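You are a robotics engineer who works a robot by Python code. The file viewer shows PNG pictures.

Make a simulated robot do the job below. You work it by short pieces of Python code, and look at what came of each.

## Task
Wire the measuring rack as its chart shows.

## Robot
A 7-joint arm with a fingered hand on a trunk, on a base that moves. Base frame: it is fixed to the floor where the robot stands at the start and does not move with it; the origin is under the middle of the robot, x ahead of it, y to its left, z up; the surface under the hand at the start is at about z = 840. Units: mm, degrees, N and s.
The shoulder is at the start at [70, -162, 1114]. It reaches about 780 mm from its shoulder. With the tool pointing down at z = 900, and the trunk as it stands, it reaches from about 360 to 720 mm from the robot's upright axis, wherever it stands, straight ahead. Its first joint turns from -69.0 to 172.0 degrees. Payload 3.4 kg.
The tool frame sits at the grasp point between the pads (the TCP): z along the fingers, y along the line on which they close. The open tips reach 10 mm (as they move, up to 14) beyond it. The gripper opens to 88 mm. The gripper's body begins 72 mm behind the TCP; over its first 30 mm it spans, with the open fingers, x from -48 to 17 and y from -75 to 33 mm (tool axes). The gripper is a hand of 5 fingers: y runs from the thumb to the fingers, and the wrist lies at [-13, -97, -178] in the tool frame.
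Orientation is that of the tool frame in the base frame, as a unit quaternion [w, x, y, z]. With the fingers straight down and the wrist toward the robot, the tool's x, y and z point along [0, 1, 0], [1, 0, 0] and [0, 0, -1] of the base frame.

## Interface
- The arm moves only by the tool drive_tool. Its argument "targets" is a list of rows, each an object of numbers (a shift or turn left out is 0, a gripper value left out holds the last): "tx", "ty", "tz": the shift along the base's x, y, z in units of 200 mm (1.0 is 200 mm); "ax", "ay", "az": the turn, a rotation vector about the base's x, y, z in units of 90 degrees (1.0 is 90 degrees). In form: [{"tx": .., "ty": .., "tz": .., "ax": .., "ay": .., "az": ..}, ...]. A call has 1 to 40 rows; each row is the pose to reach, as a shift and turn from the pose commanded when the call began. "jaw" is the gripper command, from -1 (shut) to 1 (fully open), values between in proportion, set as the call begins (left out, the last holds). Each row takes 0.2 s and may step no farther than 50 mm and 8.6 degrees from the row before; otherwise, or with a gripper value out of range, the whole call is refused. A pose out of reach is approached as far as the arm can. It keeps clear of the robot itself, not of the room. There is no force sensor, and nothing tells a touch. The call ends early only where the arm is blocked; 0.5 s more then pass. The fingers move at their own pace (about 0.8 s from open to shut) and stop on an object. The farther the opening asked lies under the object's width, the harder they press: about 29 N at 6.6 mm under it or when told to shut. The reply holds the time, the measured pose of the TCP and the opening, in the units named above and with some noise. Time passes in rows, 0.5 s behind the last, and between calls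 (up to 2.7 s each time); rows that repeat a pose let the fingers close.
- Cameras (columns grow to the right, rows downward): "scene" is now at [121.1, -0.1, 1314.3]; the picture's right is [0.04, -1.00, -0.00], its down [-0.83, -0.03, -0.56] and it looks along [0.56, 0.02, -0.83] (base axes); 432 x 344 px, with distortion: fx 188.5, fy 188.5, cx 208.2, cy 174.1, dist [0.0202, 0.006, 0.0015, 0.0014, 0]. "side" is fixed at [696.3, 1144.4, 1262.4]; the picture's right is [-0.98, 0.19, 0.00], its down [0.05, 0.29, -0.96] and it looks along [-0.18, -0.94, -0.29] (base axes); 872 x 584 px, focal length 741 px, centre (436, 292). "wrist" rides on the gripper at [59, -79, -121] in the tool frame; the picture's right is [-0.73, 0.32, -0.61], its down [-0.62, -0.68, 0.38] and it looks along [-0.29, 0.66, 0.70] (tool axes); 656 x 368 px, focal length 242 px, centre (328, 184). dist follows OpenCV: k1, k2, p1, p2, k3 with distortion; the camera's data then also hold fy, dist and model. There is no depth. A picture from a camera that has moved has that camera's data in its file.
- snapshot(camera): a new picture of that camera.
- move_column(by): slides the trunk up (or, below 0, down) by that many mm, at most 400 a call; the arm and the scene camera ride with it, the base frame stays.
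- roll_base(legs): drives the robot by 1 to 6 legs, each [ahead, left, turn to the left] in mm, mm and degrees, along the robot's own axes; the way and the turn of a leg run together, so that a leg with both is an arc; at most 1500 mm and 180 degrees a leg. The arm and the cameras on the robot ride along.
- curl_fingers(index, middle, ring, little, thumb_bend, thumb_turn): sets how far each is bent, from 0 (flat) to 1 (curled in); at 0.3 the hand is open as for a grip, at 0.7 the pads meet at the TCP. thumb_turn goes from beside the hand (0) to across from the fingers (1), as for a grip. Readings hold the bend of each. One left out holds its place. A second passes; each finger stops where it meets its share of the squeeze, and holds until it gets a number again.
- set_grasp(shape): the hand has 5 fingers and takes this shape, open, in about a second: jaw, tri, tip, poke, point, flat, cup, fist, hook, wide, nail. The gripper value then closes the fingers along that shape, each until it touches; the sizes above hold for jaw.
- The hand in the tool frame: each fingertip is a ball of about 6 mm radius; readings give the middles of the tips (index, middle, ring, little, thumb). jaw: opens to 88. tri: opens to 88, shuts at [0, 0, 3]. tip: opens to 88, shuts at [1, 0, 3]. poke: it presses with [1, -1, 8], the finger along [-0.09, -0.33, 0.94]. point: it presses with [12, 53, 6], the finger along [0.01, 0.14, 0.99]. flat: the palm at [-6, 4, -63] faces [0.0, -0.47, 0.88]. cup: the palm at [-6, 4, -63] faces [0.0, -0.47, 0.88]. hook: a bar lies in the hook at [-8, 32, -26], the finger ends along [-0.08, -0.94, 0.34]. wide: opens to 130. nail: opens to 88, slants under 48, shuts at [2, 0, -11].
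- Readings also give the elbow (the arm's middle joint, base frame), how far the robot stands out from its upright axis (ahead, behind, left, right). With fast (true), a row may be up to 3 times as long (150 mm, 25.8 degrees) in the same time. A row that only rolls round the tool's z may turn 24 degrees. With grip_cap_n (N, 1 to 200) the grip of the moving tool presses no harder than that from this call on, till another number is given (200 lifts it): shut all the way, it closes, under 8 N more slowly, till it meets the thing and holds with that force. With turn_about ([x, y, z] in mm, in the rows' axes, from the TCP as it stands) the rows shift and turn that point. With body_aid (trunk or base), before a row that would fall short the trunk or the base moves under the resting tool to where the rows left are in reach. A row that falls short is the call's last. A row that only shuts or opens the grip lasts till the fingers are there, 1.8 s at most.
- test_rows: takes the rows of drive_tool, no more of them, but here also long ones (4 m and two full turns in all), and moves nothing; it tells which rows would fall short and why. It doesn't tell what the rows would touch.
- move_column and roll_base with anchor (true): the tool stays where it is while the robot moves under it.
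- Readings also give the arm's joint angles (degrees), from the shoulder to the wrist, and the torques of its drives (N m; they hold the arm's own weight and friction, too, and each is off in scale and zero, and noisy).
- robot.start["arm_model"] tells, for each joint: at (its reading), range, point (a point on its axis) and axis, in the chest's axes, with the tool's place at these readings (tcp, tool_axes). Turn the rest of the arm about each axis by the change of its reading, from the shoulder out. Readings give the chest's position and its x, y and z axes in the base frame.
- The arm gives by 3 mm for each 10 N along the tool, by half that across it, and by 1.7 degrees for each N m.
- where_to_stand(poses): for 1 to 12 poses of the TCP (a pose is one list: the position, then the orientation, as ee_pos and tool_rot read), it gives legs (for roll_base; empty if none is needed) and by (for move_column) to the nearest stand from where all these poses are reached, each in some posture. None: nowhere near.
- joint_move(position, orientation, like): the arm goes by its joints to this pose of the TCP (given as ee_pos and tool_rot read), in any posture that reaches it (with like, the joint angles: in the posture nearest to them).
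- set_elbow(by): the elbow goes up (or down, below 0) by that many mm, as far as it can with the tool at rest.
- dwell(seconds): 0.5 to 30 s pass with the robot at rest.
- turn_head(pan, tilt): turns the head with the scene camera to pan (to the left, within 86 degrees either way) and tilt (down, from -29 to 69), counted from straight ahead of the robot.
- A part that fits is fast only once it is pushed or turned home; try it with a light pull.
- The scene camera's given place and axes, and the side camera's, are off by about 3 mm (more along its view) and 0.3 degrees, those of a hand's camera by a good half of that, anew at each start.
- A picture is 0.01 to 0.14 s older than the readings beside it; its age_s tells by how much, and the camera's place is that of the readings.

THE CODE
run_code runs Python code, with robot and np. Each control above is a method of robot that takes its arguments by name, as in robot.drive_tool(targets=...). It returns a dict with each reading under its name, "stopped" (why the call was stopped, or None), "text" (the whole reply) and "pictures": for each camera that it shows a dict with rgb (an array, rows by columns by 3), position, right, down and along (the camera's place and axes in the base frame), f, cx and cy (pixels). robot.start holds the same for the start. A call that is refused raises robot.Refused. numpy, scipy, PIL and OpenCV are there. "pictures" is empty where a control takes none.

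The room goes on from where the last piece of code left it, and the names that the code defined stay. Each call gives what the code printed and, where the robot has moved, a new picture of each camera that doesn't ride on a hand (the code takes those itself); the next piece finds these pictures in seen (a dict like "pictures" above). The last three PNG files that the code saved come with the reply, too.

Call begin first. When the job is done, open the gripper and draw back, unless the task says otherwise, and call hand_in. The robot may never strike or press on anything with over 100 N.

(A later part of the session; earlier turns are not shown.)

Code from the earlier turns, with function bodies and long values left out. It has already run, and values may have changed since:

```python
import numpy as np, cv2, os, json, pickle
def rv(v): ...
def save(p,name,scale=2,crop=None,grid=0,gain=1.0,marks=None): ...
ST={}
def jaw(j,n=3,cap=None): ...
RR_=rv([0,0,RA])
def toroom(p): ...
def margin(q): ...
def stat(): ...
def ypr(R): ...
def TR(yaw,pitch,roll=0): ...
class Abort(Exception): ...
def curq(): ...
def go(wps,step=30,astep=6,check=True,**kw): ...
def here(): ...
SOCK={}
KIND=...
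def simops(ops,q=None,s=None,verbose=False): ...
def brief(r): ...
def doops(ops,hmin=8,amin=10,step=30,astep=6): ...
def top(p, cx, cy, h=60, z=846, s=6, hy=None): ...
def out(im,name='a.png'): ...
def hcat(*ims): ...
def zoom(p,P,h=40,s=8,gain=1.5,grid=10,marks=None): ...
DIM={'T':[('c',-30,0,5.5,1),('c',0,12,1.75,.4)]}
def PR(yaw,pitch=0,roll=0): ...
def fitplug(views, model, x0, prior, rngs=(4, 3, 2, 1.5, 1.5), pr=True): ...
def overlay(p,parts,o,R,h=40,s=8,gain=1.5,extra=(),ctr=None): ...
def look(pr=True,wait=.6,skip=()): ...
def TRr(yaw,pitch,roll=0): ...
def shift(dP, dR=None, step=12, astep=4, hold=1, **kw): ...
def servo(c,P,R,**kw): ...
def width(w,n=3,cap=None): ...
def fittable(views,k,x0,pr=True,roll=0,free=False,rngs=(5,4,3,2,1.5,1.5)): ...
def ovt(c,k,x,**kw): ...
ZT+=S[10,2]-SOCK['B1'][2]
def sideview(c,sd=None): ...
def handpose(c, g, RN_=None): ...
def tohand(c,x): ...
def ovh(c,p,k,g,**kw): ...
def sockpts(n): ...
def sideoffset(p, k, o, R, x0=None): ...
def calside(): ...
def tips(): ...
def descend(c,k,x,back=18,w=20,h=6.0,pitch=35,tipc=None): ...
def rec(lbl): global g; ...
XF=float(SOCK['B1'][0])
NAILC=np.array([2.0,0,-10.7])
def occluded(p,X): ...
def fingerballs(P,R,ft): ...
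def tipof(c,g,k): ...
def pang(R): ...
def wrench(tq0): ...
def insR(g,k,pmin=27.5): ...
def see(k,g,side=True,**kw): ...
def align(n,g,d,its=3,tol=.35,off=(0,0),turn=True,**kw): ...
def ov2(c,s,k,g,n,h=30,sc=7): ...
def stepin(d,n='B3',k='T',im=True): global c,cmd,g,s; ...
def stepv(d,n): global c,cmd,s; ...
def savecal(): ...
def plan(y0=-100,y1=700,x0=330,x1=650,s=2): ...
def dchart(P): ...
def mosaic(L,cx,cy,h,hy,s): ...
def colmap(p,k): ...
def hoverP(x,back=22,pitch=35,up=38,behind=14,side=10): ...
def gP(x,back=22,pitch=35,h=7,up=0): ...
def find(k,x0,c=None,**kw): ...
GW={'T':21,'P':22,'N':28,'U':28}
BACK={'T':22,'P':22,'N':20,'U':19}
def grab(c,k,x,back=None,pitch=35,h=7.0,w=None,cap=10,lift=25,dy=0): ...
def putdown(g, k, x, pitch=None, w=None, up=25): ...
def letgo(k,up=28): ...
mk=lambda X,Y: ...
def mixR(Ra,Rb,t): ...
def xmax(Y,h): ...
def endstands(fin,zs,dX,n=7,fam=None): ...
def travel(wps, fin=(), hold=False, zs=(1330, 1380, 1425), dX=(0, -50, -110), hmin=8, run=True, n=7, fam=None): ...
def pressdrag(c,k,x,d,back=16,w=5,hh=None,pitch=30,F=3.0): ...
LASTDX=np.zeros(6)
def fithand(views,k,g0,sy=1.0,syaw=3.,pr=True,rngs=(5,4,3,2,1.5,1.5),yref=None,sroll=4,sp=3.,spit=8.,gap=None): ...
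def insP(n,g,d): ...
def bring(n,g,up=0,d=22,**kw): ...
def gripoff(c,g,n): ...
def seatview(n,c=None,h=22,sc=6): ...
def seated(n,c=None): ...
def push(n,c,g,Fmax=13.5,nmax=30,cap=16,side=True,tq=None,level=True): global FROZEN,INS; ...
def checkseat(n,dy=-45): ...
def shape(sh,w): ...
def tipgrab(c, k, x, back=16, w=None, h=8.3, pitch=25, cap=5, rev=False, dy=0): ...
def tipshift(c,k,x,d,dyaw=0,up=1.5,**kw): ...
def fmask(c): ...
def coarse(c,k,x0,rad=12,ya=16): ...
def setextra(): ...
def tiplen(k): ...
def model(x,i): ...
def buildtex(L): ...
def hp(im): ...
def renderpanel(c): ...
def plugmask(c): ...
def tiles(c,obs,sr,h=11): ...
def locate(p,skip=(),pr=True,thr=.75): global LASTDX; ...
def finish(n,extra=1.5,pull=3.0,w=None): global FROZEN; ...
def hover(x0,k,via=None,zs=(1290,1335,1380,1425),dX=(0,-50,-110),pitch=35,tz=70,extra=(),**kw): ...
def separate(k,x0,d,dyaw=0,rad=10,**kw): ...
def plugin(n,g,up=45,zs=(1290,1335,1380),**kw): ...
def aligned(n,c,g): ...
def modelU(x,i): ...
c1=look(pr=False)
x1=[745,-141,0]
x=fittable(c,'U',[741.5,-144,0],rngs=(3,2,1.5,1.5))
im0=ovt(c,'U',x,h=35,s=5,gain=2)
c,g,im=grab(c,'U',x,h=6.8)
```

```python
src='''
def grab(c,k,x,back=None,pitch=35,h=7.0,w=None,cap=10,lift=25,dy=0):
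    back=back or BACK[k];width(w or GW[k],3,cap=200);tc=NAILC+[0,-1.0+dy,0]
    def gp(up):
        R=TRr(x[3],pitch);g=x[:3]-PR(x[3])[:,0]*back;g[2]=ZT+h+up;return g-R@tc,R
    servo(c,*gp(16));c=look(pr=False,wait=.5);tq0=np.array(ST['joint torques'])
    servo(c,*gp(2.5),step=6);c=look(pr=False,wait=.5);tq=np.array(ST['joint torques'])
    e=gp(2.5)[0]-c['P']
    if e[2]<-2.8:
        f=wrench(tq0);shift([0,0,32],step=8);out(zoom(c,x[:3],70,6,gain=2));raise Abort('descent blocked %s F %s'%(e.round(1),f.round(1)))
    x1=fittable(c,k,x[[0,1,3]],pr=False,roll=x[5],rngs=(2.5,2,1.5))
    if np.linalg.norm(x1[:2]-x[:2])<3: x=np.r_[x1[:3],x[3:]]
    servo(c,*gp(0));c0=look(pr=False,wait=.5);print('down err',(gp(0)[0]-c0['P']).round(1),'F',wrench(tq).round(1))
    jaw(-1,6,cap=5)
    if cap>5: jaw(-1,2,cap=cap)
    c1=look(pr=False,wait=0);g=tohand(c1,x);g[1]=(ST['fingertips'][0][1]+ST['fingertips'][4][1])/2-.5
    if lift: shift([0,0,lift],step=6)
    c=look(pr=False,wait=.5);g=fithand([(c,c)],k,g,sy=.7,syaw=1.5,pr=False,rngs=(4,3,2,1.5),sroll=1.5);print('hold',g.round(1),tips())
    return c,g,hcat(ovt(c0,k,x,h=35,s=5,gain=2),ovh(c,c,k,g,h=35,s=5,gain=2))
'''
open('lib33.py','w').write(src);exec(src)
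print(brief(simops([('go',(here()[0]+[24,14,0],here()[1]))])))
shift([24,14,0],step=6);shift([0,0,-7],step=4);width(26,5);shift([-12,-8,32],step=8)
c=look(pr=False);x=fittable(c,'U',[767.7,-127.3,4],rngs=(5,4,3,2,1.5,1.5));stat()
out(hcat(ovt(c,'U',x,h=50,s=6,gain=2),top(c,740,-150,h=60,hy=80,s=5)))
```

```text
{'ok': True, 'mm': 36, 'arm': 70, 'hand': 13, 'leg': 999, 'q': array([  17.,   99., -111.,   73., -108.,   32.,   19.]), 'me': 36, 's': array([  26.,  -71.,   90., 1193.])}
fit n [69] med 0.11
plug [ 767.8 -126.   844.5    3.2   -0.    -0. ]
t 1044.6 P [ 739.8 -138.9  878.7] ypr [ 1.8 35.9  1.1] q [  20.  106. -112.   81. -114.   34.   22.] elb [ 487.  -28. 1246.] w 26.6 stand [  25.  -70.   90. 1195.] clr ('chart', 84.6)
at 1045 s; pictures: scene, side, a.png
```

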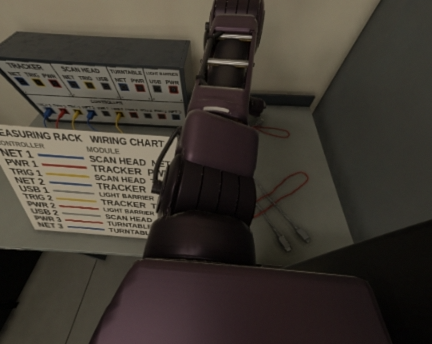

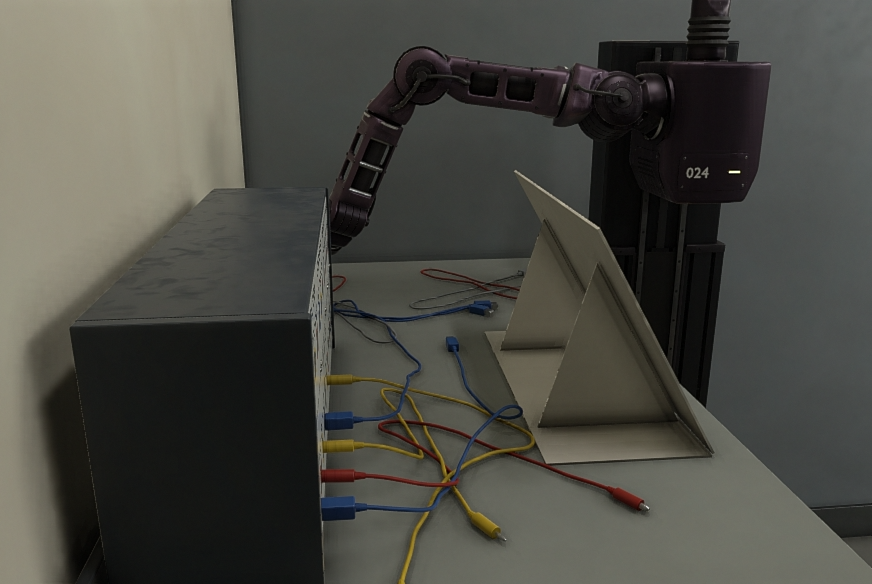

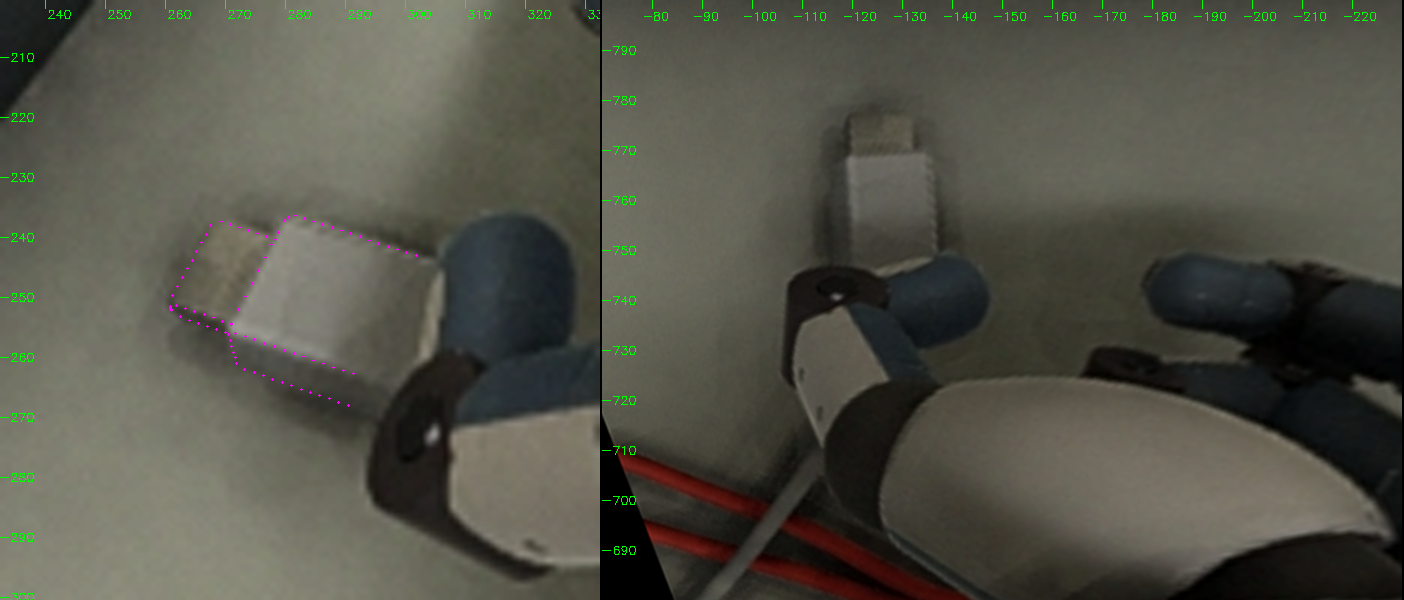

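```python
c,g,im=grab(c,'U',x,h=6.8);out(im);stat()
```

```text
down err [ 1.2  0.3 -0.6] F [ 0.2 -0.1 -0.7]
hold [21.1 -5.1 -6.4  1.   9.6  4.1] (12.0, [2.5, 10.2, -10.3], [1.6, -14.6, -10.8])
t 1053.9 P [ 753.3 -131.2  861.9] ypr [ 2.9 34.4 -0.4] q [  19.  101. -111.   74. -108.   34.   15.] elb [ 491.  -24. 1222.] w 12.0 stand [  25.  -70.   90. 1195.] clr ('chart', 72.8)
at 1054 s; pictures: scene, side, a.png
```

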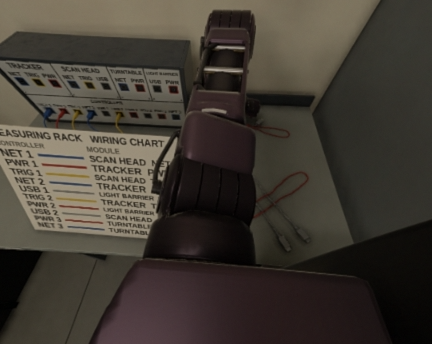

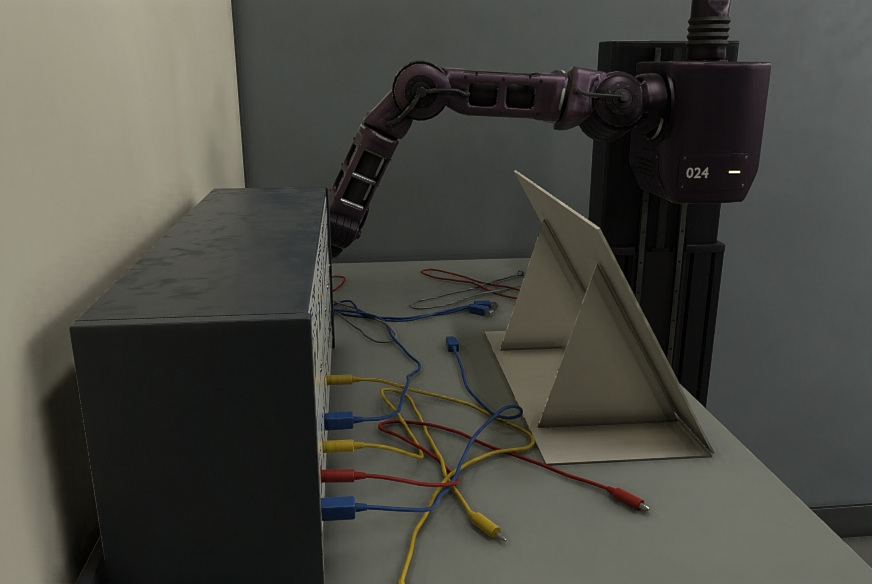

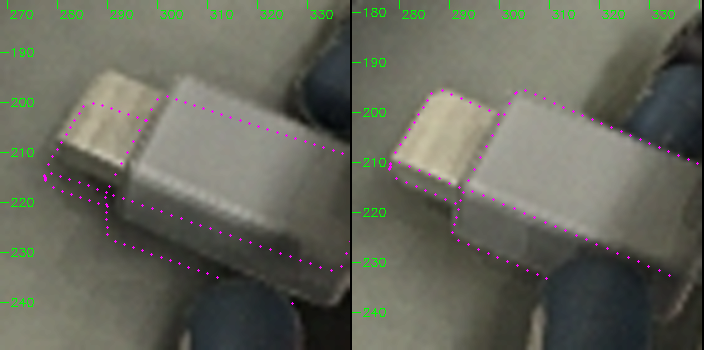

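```python
ops=[('go',([735,-125,935],TR(3,32)),([620,-130,970],TR(3,30))),('acol',1300),('go',([560,-100,965],TR(3,30)))]
r=simops(ops,verbose=True);print(brief(r))
if r['ok'] and r['mm']>8: doops(ops,step=20,astep=5)
c,s,g=see('U',g,side=False);print(g.round(1),tips());out(save(c,None,2,gain=1.7),'a.png');stat()
```

```text
go True [ 620. -130.  970.] [  18.  131. -103.  119. -123.   46.   25.] 16 88 62
   acol True [ 620. -130.  970.] [  25.  112. -113.  109. -132.   48.   40.] 16 88 62
   go True [ 560. -100.  965.] [  26.  110. -110.  122. -136.   61.   49.] 16 70 62
{'ok': True, 'mm': 16, 'arm': 70, 'hand': 62, 'leg': 111, 'q': array([  26.,  110., -110.,  122., -136.,   61.,   49.]), 'me': 20, 's': array([  25.,  -70.,   90., 1300.])}
[21.3 -5.2 -6.6  0.1  8.6  4.6] (11.9, [2.5, 10.2, -10.3], [1.6, -14.6, -10.8])
t 1060.5 P [ 560.2 -100.1  964.8] ypr [ 2.9 30.1  0.2] q [  26.  112. -109.  123. -136.   61.   50.] elb [ 481.  -45. 1371.] w 11.9 stand [  24.  -70.   90. 1297.] clr ('chart', 68.7)
at 1061 s; pictures: scene, side, a.png
```

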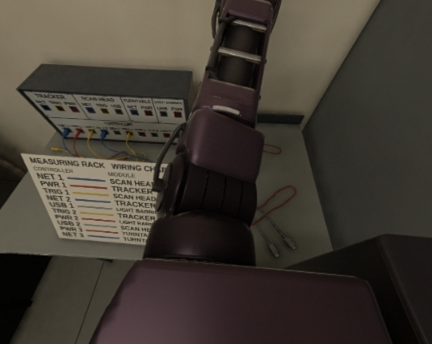

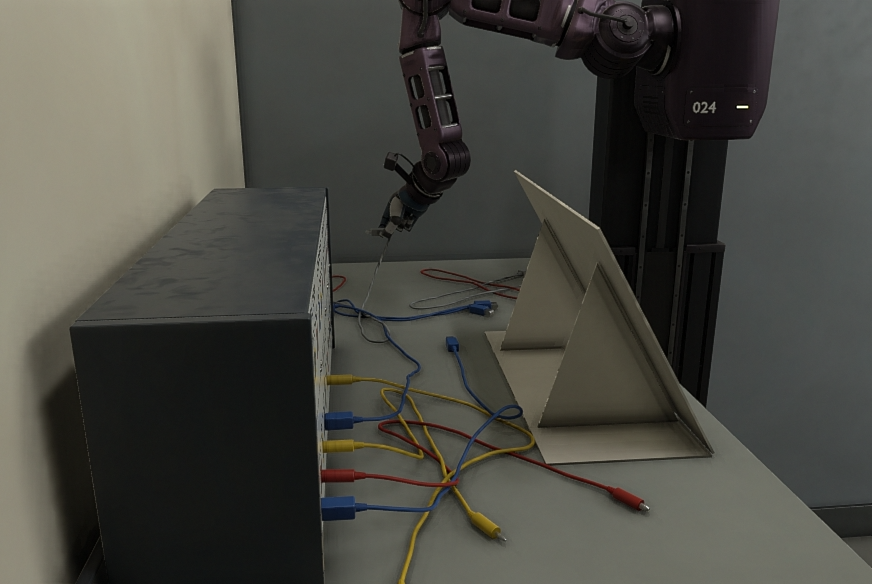

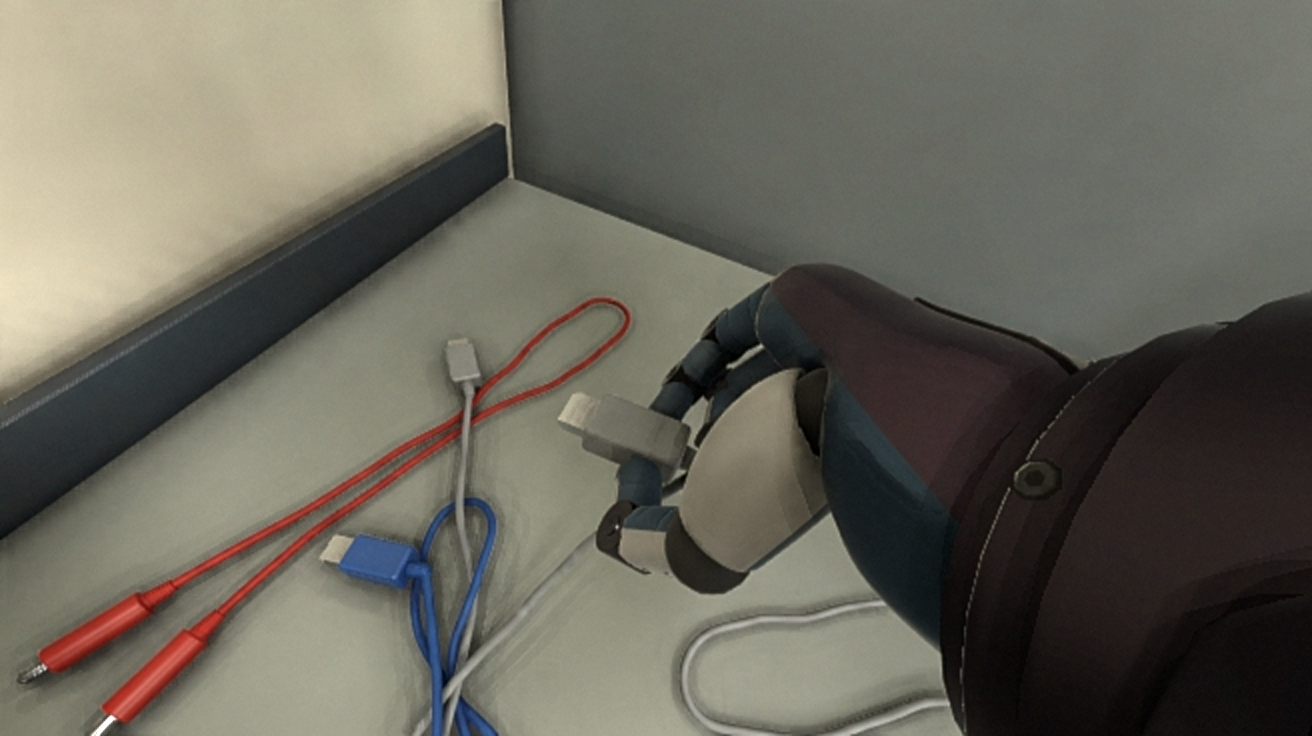

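```python
travel([([570,200,960],TR(3,30))],hold=True,zs=(1290,1335))
c,s,g=see('U',g);print(g.round(1),tips());out(plan(-320,500,380,680,2),'a.png');out(ov2(c,s,'U',g,'B5'),'b.png');stat()
```

```text
travel A [ -25.  205.   90. 1297.] mm 23 23 arm 41 41 hand 70 ex 0 q [  25.  109. -103.  108. -125.   57.   35.]
[20.  -1.6 -1.1  2.1  9.3  0.9] (11.9, [2.5, 10.2, -10.3], [1.6, -14.6, -10.8])
t 1065.7 P [568.3 201.9 958.7] ypr [ 3.2 30.   0.2] q [  25.  109. -103.  110. -126.   57.   36.] elb [ 433.  242. 1363.] w 11.9 stand [ -24.  208.   90. 1297.] clr ('chart', 49.4)
at 1066 s; pictures: scene, side, a.png, b.png
```

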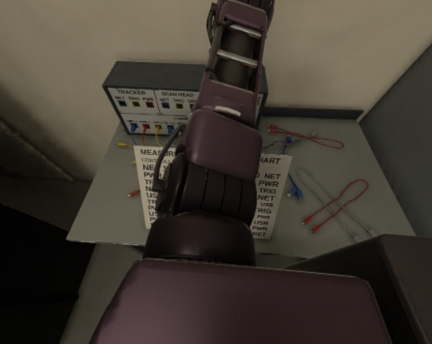

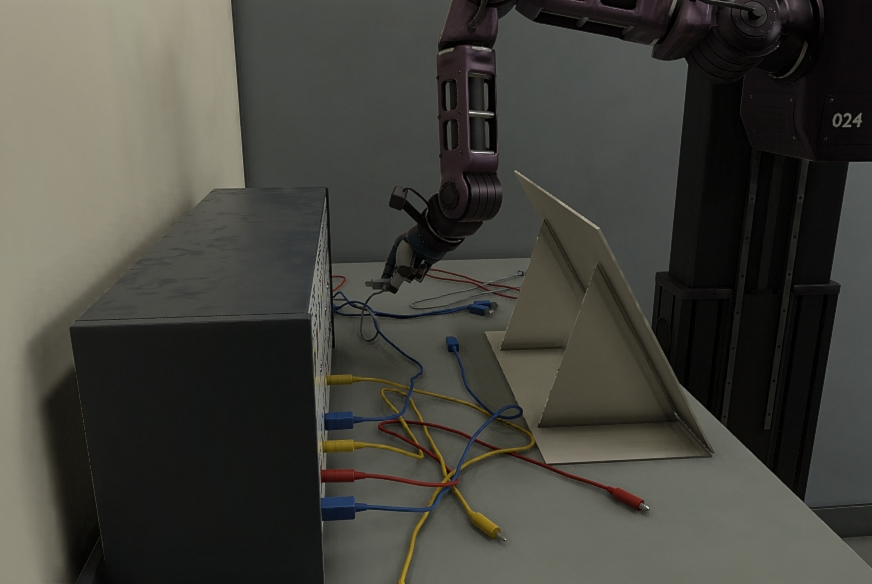

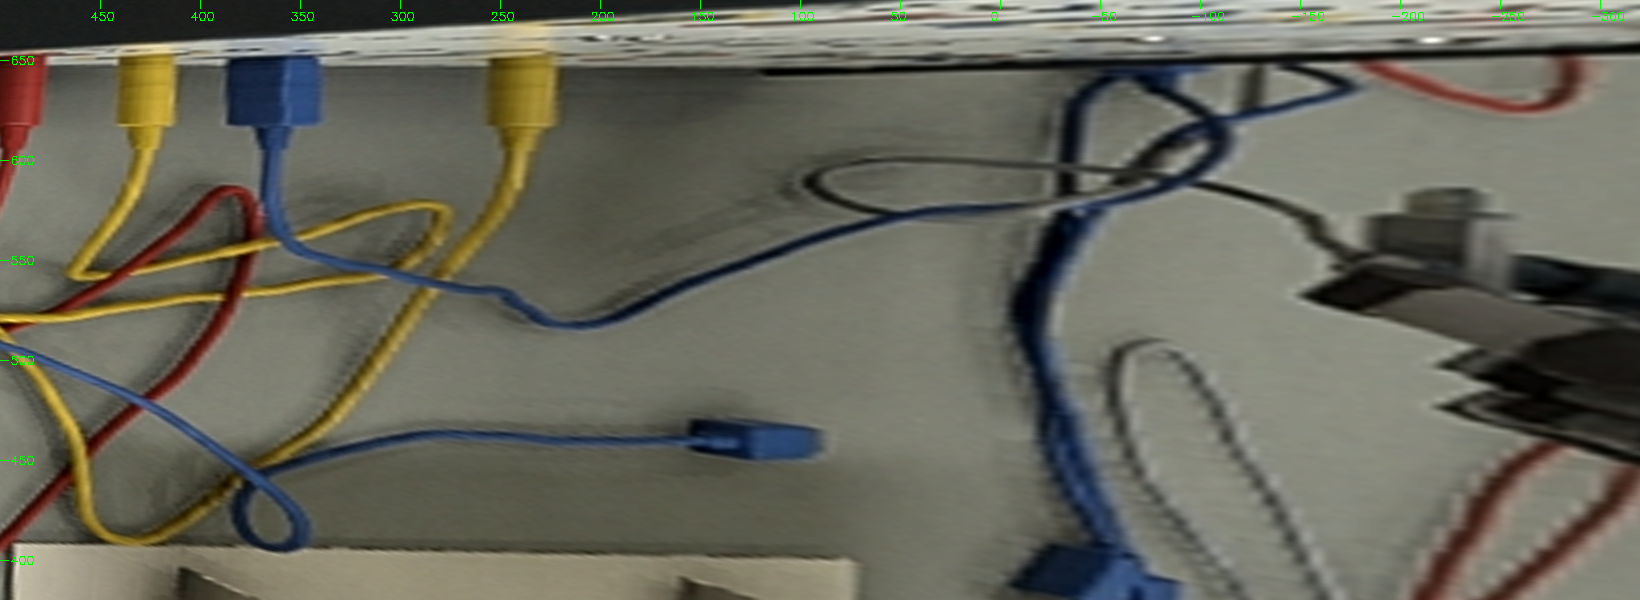

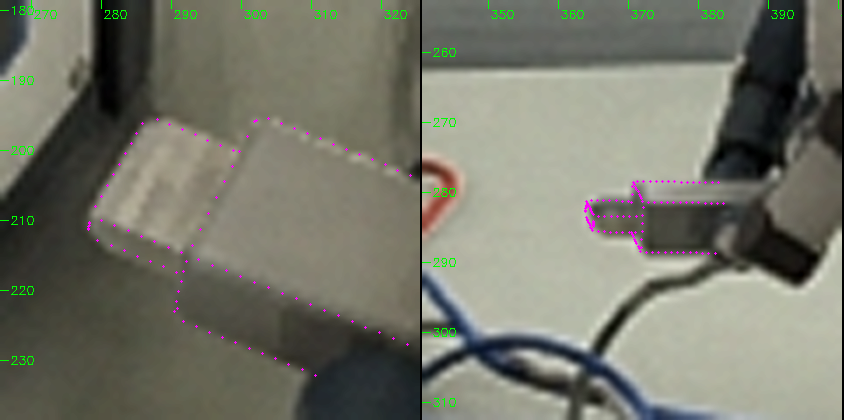

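```python
bring('B5',g,up=45,zs=(1290,1335,1380))
c,s,g=see('U',g,rngs=(5,4,3,2,1.5));print(g.round(1),tips(),c['n'])
vs=[c,s]
def mU(x,i): return [('b',-29.4,0,x[6],x[7],1),('b',0,x[8],x[9],x[10],1)],*handpose(c,x[:6]),dict(vs[i])
xx=fitplug(vs,mU,np.r_[g,8.2,5.1,9.4,6,2.2],lambda x:np.r_[(x[:6]-g)/[3,2,3,3,4,2],(x[6]-8.25)/.15,(x[7]-5.1)/.3,(x[8]-9.5)/.6,(x[9]-6)/.3,(x[10]-2.2)/.5],rngs=(2.5,2,1.5,1.5));print(xx.round(2))
out(hcat(*[overlay(v,*mU(xx,i)[:3],h=32,s=10,gain=2,extra=[SOCK['B5']],ctr=handpose(c,g)[0]+[10,0,0]) for i,v in enumerate(vs)]),'b.png');out(plan(-320,500,380,680,2),'a.png');stat()
```

```text
travel A [  25.  426.   90. 1297.] mm 18 29 arm 50 60 hand 12 ex 1 q [  24.   95. -106.   91. -116.   52.   33.]
[20.1 -1.3 -1.   1.2  8.7  1. ] (11.8, [2.5, 10.2, -10.3], [1.6, -14.6, -10.8]) 141
fit n [103, 104] med 0.09
[20.31 -1.45 -0.93  1.44  8.57  0.69  8.14  5.14  9.05  6.06  2.02]
t 1071.2 P [597.3 424.3 887.1] ypr [-1.8 28.6 -1.2] q [  23.   96. -105.  100. -121.   56.   41.] elb [ 494.  489. 1295.] w 11.8 stand [  26.  429.   90. 1297.] clr ('chart', 84.8)
at 1071 s; pictures: scene, side, b.png, a.png
```

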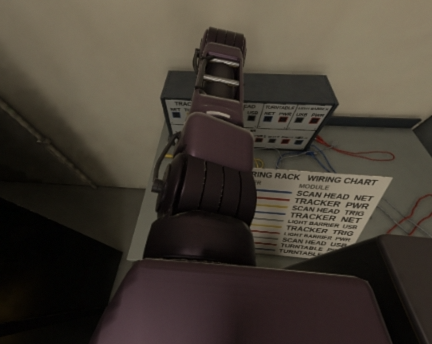

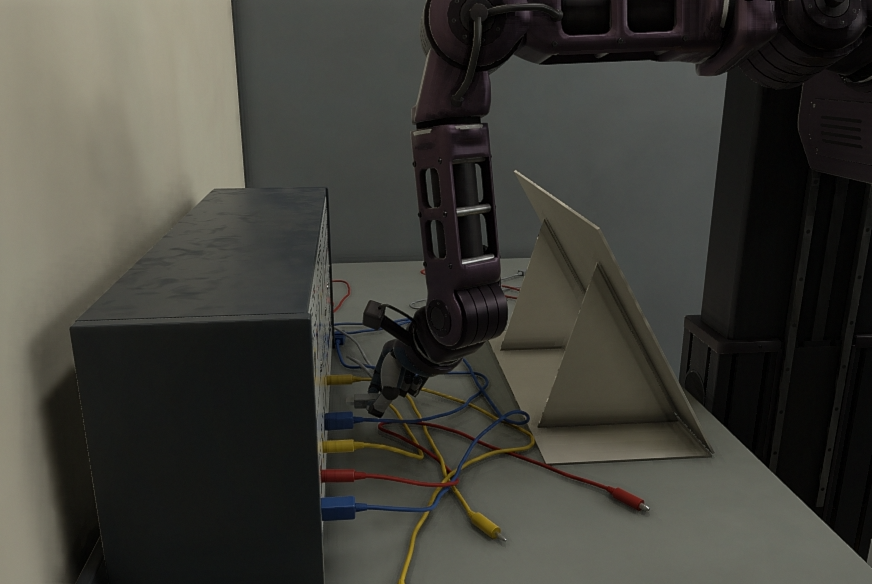

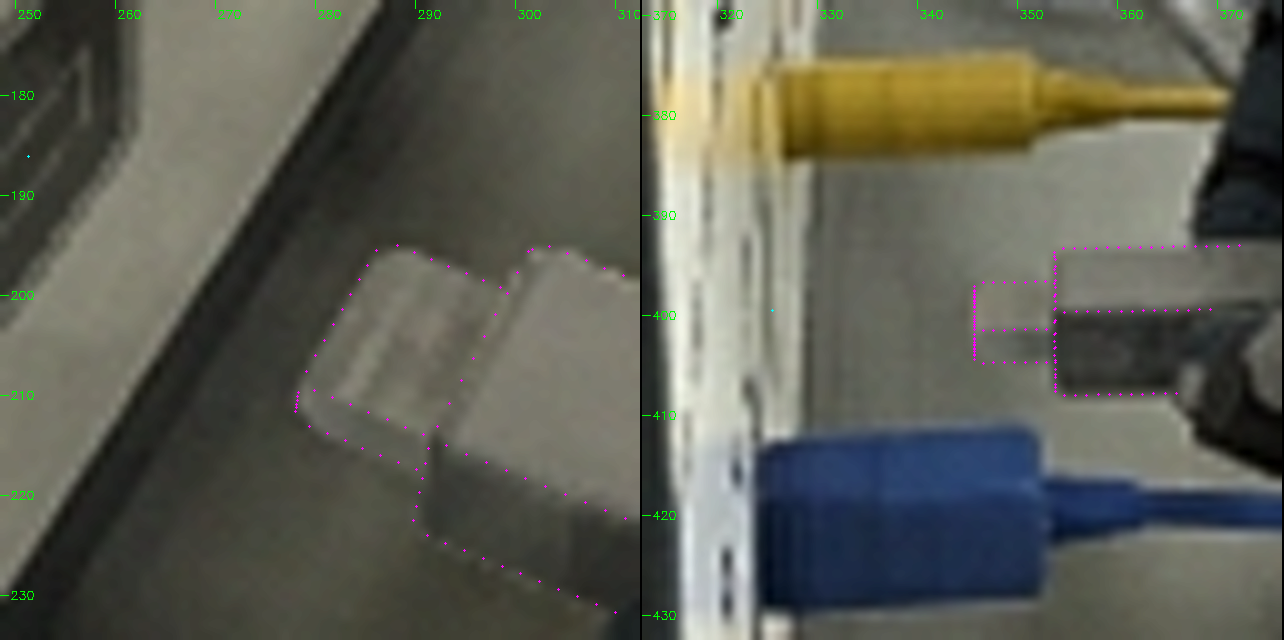

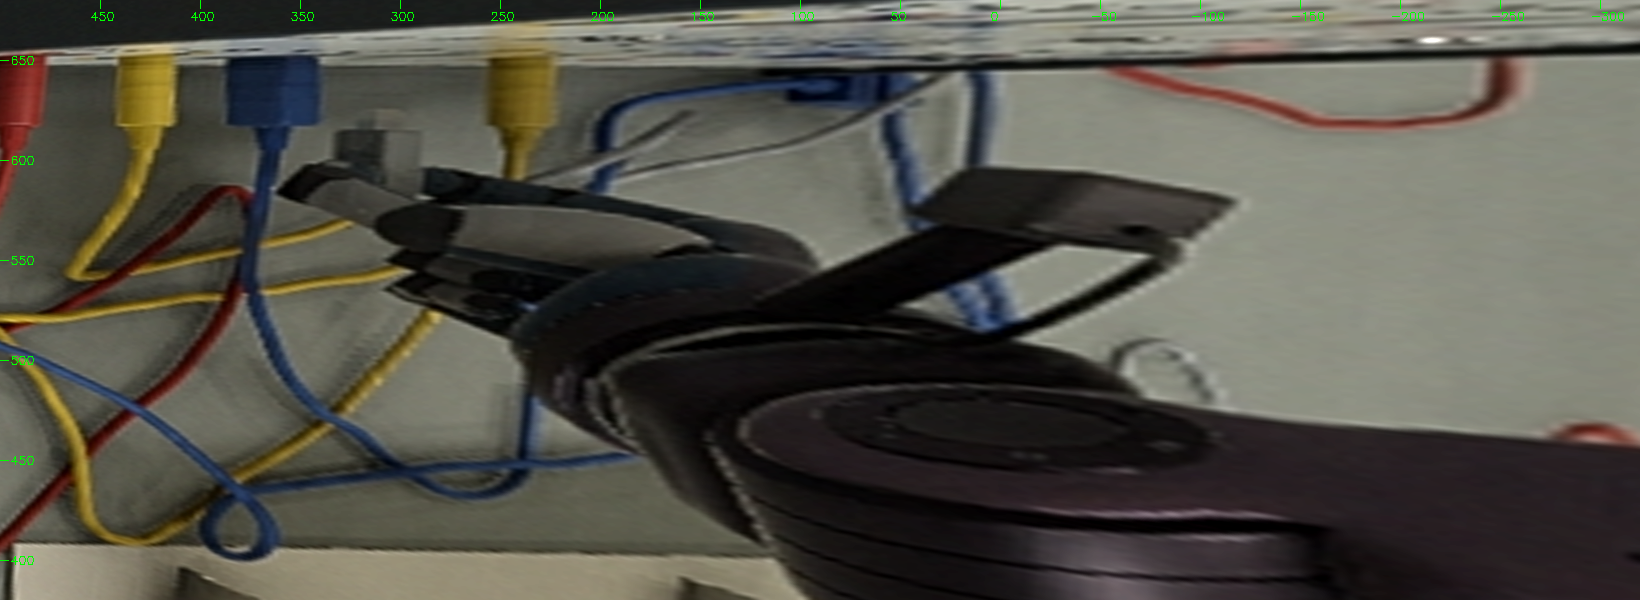

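```python
DIM['U']=[('b',-29.4,0,8.15,5.15,1),('b',0,9.1,6.05,2.05,1)];g=xx[:6].copy();n='B5'
c,s,g=align(n,g,9,its=2);c,s,g=align(n,g,2.3,its=4,turn=False)
out(ov2(c,s,'U',g,n,h=26,sc=11));print(aligned(n,c,g))
```

```text
B5 tip [-9.5  0.3 -0.3] ang [ 0.2  2.4 -0.3] g [20.3 -1.6 -0.9  1.9  9.   0.8] loc 141 cam gap 41.3
B5 tip [-1.7  0.3  0.3] ang [ 0.   2.7 -0. ] g [20.2 -1.5 -1.   1.7  9.3  1.2] loc 125 cam gap 33.3
True
at 1077 s; pictures: scene, side, a.png
```

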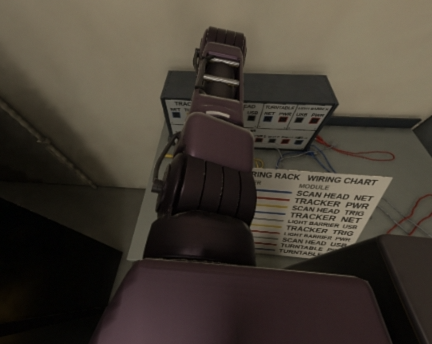

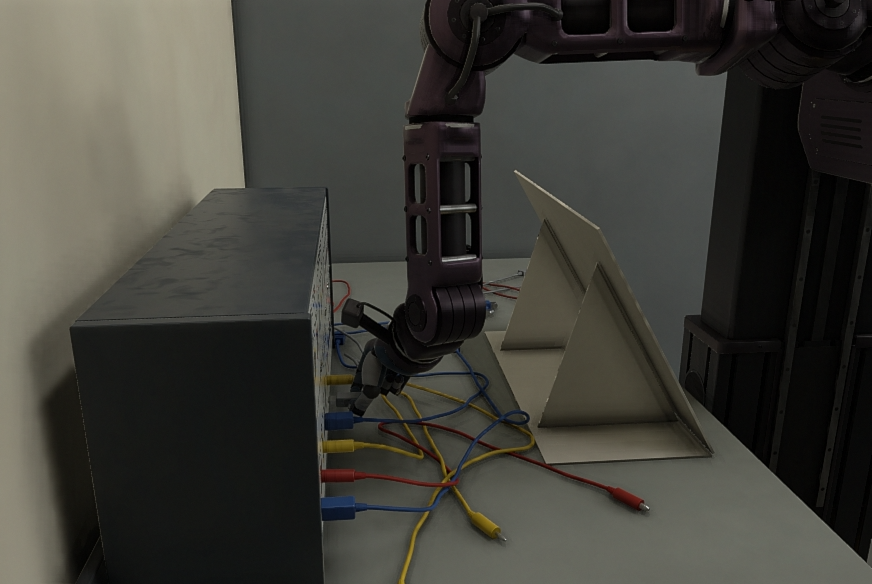

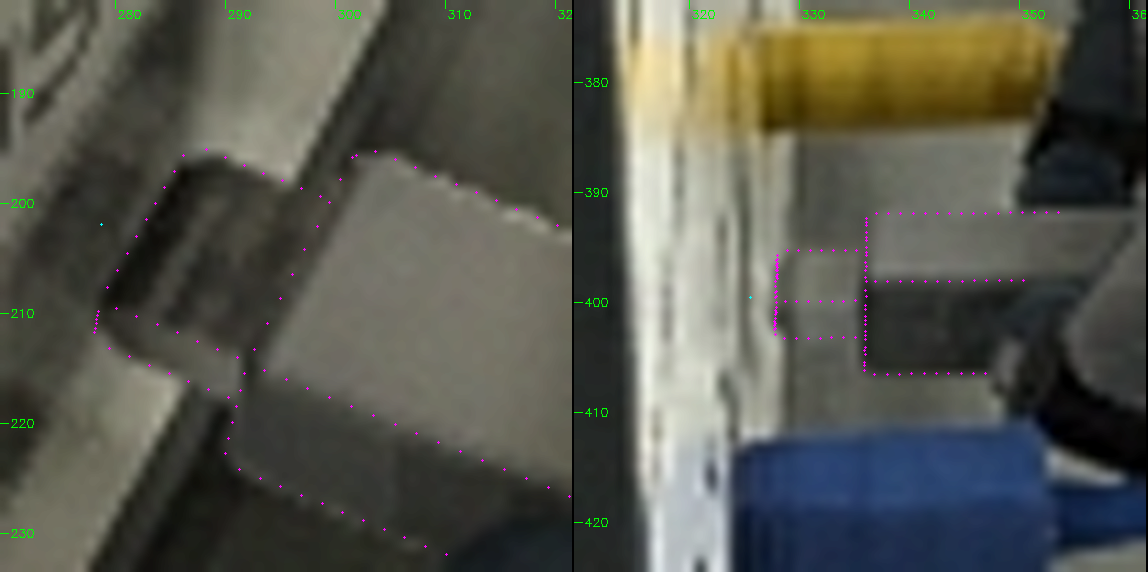

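```python
c,s,g,res=push(n,c,g);out(ov2(c,s,'U',g,n,h=26,sc=11))
```

```text
-1.7(0,0,0) -0.8(0,-0,-0) 0.9(0,0,-0) 1.6(2,-1,-1) 2.3(3,-0,-1) 2.9(4,0,-1) 3.2(4,1,0) 3.5(7,1,-1) 4.5(9,1,-1) 5.6(9,1,-1) 5.1(11,2,-0) 5.4(12,2,-0) 5.9(14,1,0) 6.1(14,1,0)
push: force F [13.9  0.7  0.4] ang [ 5.9  0.3 -0.9] g [15.4 -2.8 -3.4  7.7  7.1 -0.7] gap 19.9 fingers -19.2
at 1092 s; pictures: scene, side, a.png
```

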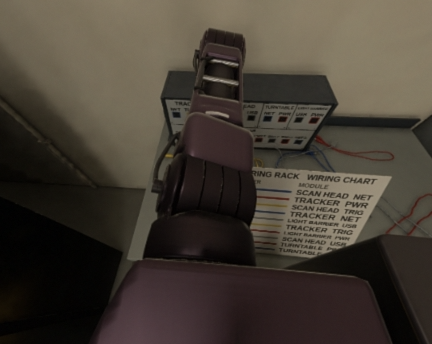

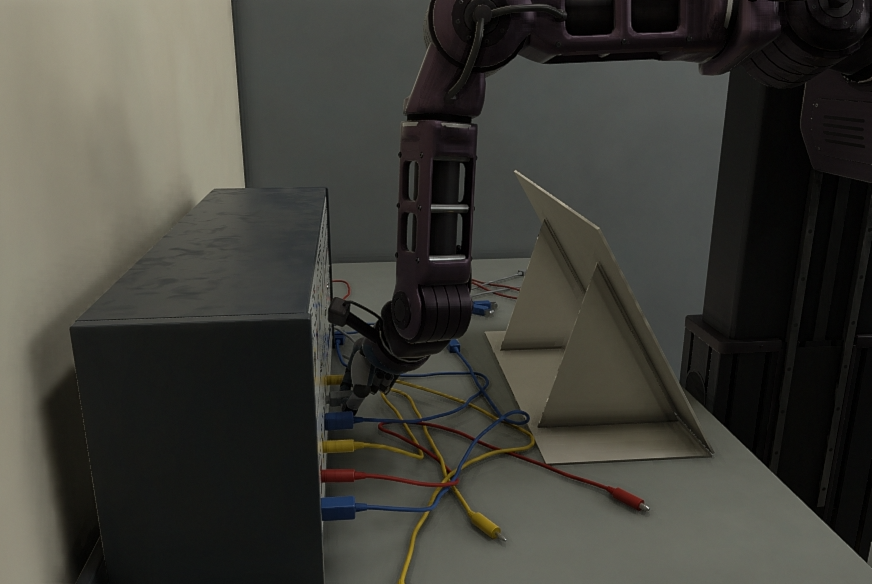

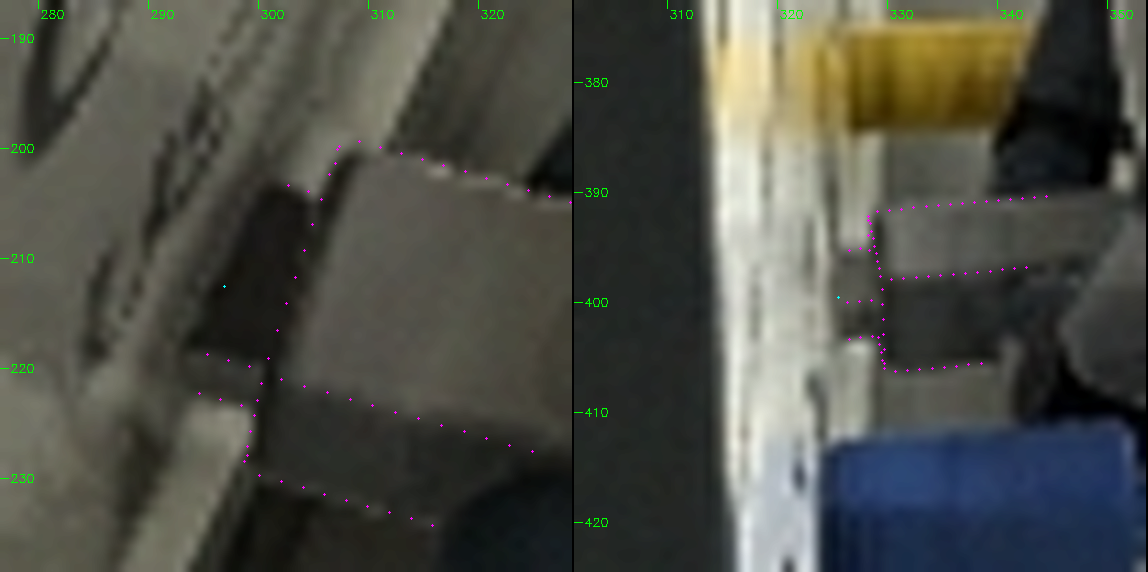

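```python
tq0=INS['tq0'];FROZEN=True
def rep(l=''):
    global c,s,g
    k=KIND[n];c,s,g=see(k,g,sp=1.5,spit=3,sy=1,syaw=3,sroll=1.5)
    print(l,'tip',(tipof(c,g,k)-SOCK[n]).round(1),'ang',pang(handpose(c,g)[1]).round(1),'F',wrench(tq0).round(1),'off',gripoff(c,g,n).round(1),'gap',round(XF-toroom(c['position'])[0],1),tips())
shift([-4,0,0],step=2);rep()
shift([0,1.5,0],step=2);rep()
shift([0,1.5,0],step=2);rep()
FROZEN=False
out(ov2(c,s,'U',g,n,h=26,sc=11))
```

```text
tip [ 7.  -0.8 -0.4] ang [ 5.5  0.2 -1.3] F [ 7.8 -0.2 -1.3] off [-3.3 -0.4] gap 19.2 (10.3, [2.0, 11.1, -10.2], [-1.3, -13.0, -11.9])
 tip [ 6.9 -1.2 -0.8] ang [ 3.5 -1.4 -1.2] F [ 8.6  2.1 -0.8] off [-2.7 -0.2] gap 18.9 (10.2, [2.0, 11.1, -10.2], [-1.3, -13.0, -11.9])
 tip [5.4 1.2 0.4] ang [ 3.6 -1.2 -0.3] F [9.4 3.5 0.5] off [-0.4  1. ] gap 21.5 (10.1, [2.0, 11.1, -10.2], [-1.3, -13.0, -11.9])
at 1096 s; pictures: scene, side, a.png
```

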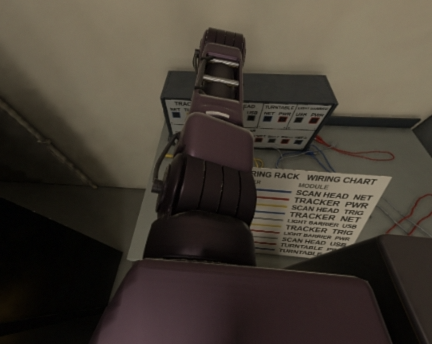

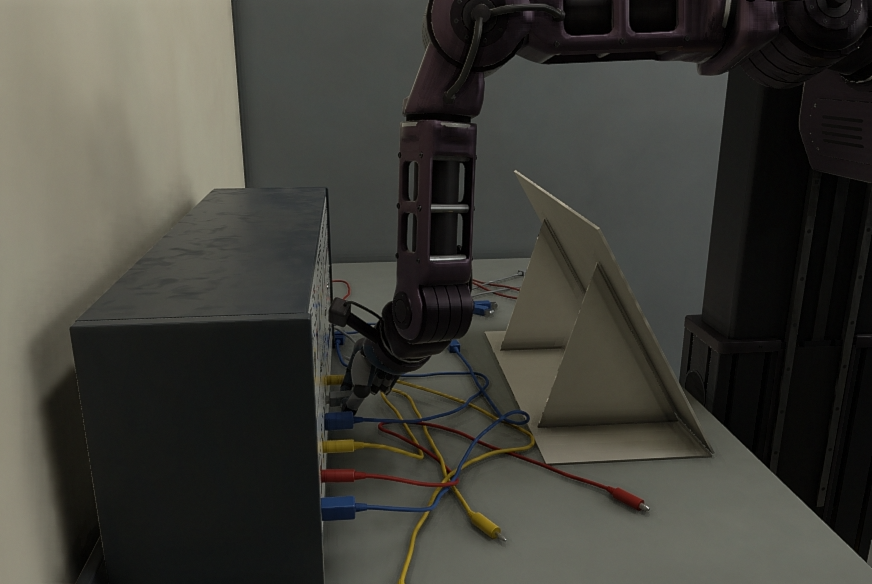

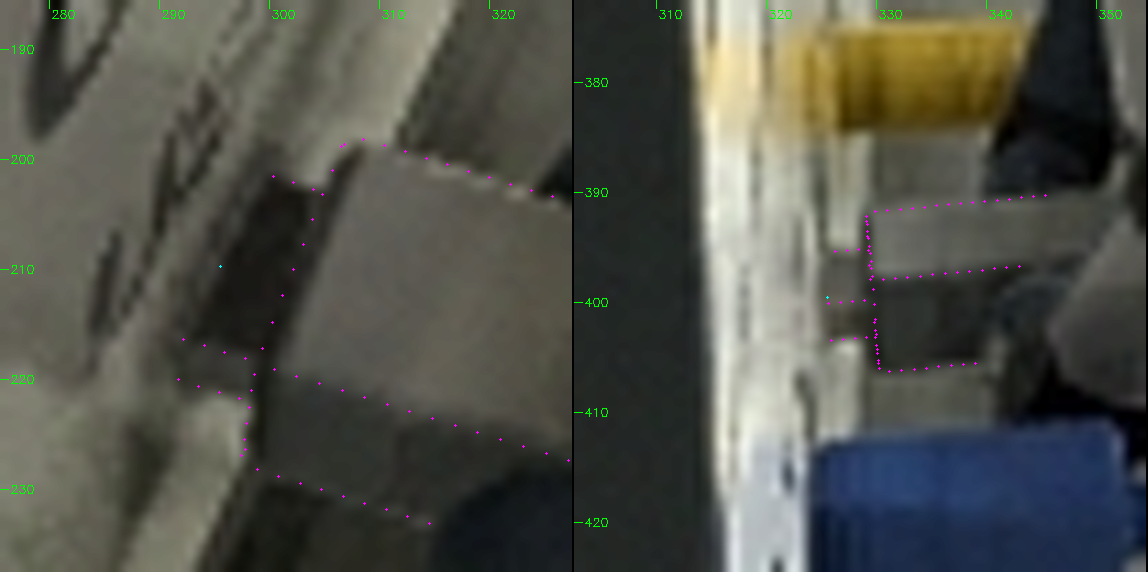

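```python
def turnat(dR,pt=None):
    # turn about the pinch
    R=c['R'];v=R@(NAILC if pt is None else pt);return shift(v-dR@v,dR,step=2,astep=1.5)
print(ypr(RR_@c['R']))
dR=TRr(-1.7,32)@TRr(0,28.5).T
FROZEN=True
turnat(dR);rep();print(ypr(RR_@c['R']))
for i in range(6):
    F=wrench(tq0)
    if F[0]>19: break
    shift([1.3,-.25*F[1]*(abs(F[1])>2.5),-.25*F[2]*(abs(F[2])>1.5)],step=2);rep()
    if (tipof(c,g,'U')-SOCK[n])[0]>8.6: break
FROZEN=False
out(ov2(c,s,'U',g,n,h=26,sc=11))
```

```text
[-1.79 28.35 -1.26]
 tip [ 6.6 -0.7  0.2] ang [ 2.4  1.8 -0.3] F [7.6 2.7 0.7] off [-1.8 -0.7] gap 26.0 (10.0, [2.0, 11.1, -10.2], [0.0, -13.8, -11.9])
[-3.2  32.04 -1.04]
 tip [ 6.8 -0.8 -0.1] ang [ 2.4  1.6 -0.7] F [7.8 2.1 0.9] off [-1.9 -0.8] gap 25.6 (10.0, [2.0, 11.1, -10.2], [-0.6, -13.2, -11.7])
 tip [6.2 1.2 0.8] ang [ 3.3  1.2 -0.6] F [9.6 2.1 0.6] off [-0.3  0.3] gap 26.4 (10.0, [2.0, 11.1, -10.2], [-0.6, -13.2, -11.7])
 tip [ 8.4  0.6 -0.4] ang [ 1.2 -3.5 -0.7] F [9.7 0.9 0.3] off [0.1 1.2] gap 24.3 (10.0, [2.0, 11.1, -10.2], [-0.6, -13.2, -11.7])
 tip [ 9.8  0.4 -0.2] ang [ 0.5 -2.6 -0.5] F [10.6  1.6  0.1] off [0.2 1. ] gap 23.1 (10.1, [2.0, 11.1, -10.2], [-0.6, -13.2, -11.7])
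at 1101 s; pictures: scene, side, a.png
```

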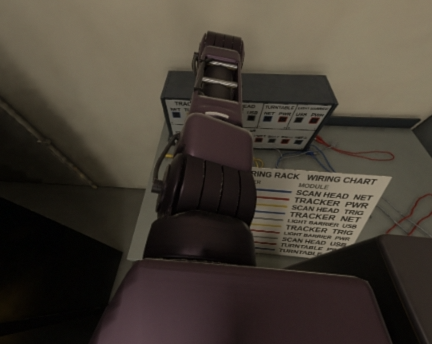

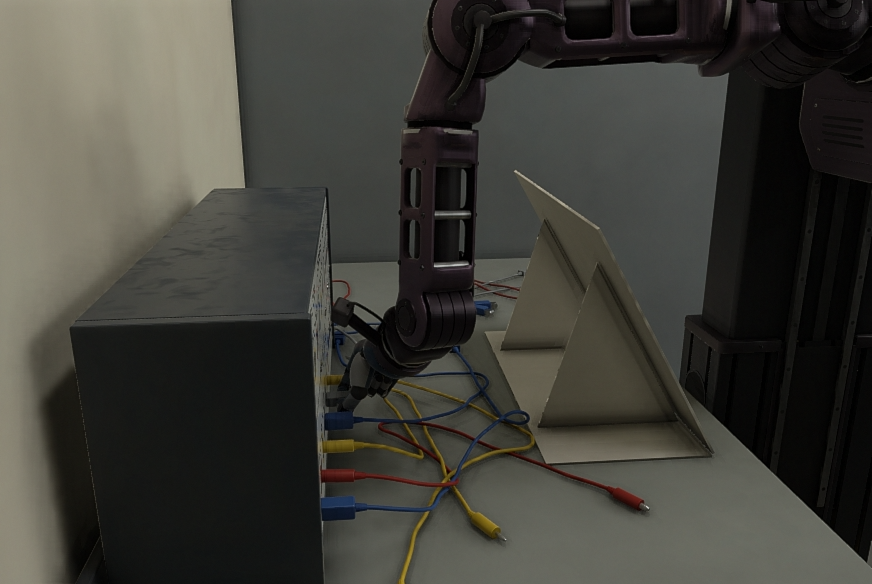

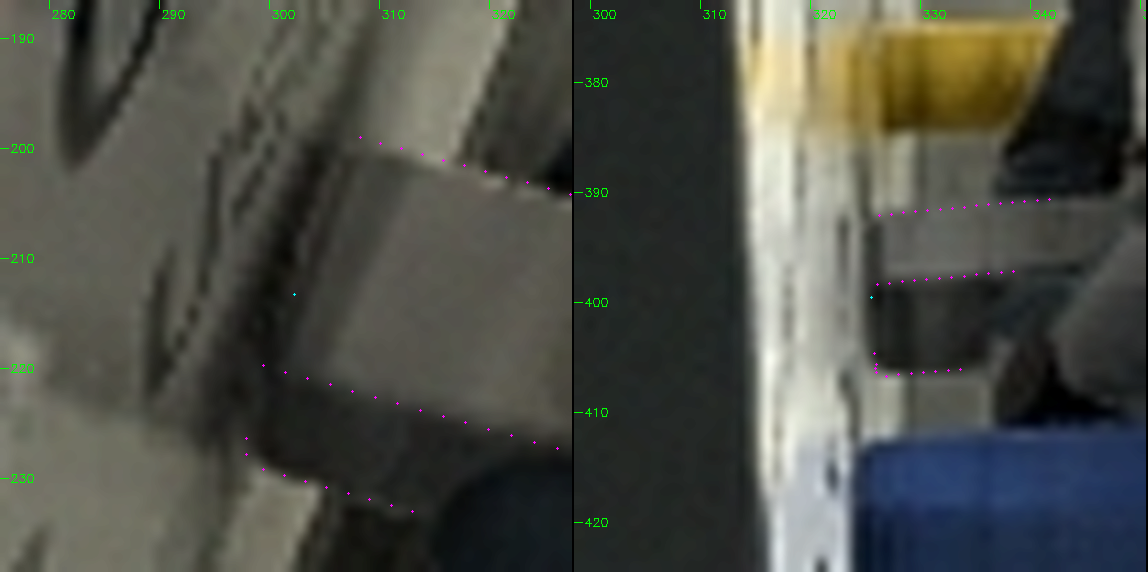

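```python
im=finish(n,extra=2);im2=checkseat(n);savecal();out(hcat(im,im2),'a.png');out(plan(-320,700,380,680,1.8),'b.png')
```

```text
pressed 13.9 pulled -4.6 after 4
Traceback (most recent call last):
  File "code138", line 1, in <module>
    im=finish(n,extra=2);im2=checkseat(n);savecal();out(hcat(im,im2),'a.png');out(plan(-320,700,380,680,1.8),'b.png')
                             ~~~~~~~~~^^^
Abort: op 0 {'ok': False, 'mm': 1, 'arm': 34, 'hand': 22, 'leg': 999, 'q': array([  65.,  122., -145.,  119., -163.,   60.,   27.]), 'me': 1, 's': array([  25.,  431.,   90., 1297.])}
at 1111 s; pictures: scene, side
```

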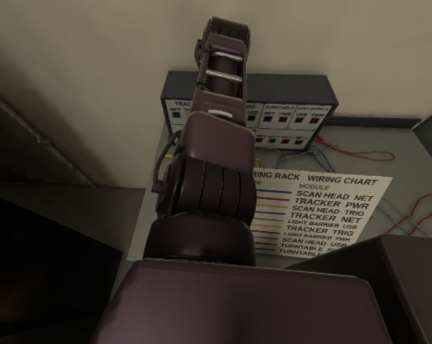

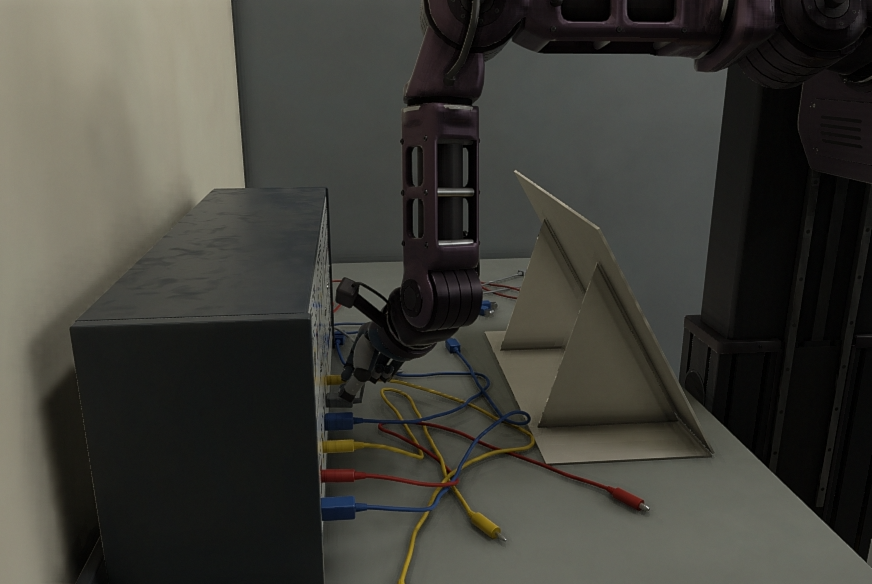

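```python
src='''
def checkseat(n):
    Y=SOCK[n][1];z=SOCK[n][2];P,R=here()
    for dx,dy,dz,yw,pt in[(-71,-45,42,28,30),(-66,-40,42,18,28),(-60,-30,40,8,30),(-60,-15,40,0,30),(-55,0,40,0,33)]:
        ops=[('go',([600,Y,z+50],TR(0,max(30,ypr(R)[1]-3))),([XF+dx,Y+dy,z+dz],TR(yw,pt)))];r=simops(ops)
        if r['ok'] and r['mm']>=min(10,margin(curq()).min()-2) and r['arm']>15 and r['hand']>6: doops(ops,hmin=5);break
    LASTDX[:]=0;return seated(n)
'''
open('lib34.py','w').write(src);exec(src)
im2=checkseat(n);savecal();out(hcat(im,im2),'a.png');out(plan(-320,700,380,680,1.8),'b.png');stat()
```

```text
B5 seated [-0.4  0.  -0.4  0.   3.4  0.1]
t 1113.3 P [585.1 393.5 938.9] ypr [ 7.9 30.2  0.2] q [  22.  107. -110.  116. -142.   55.   51.] elb [ 486.  466. 1350.] w 25.0 stand [  25.  429.   90. 1294.] clr ('chart', 60.7)
at 1113 s; pictures: scene, side, a.png, b.png
```

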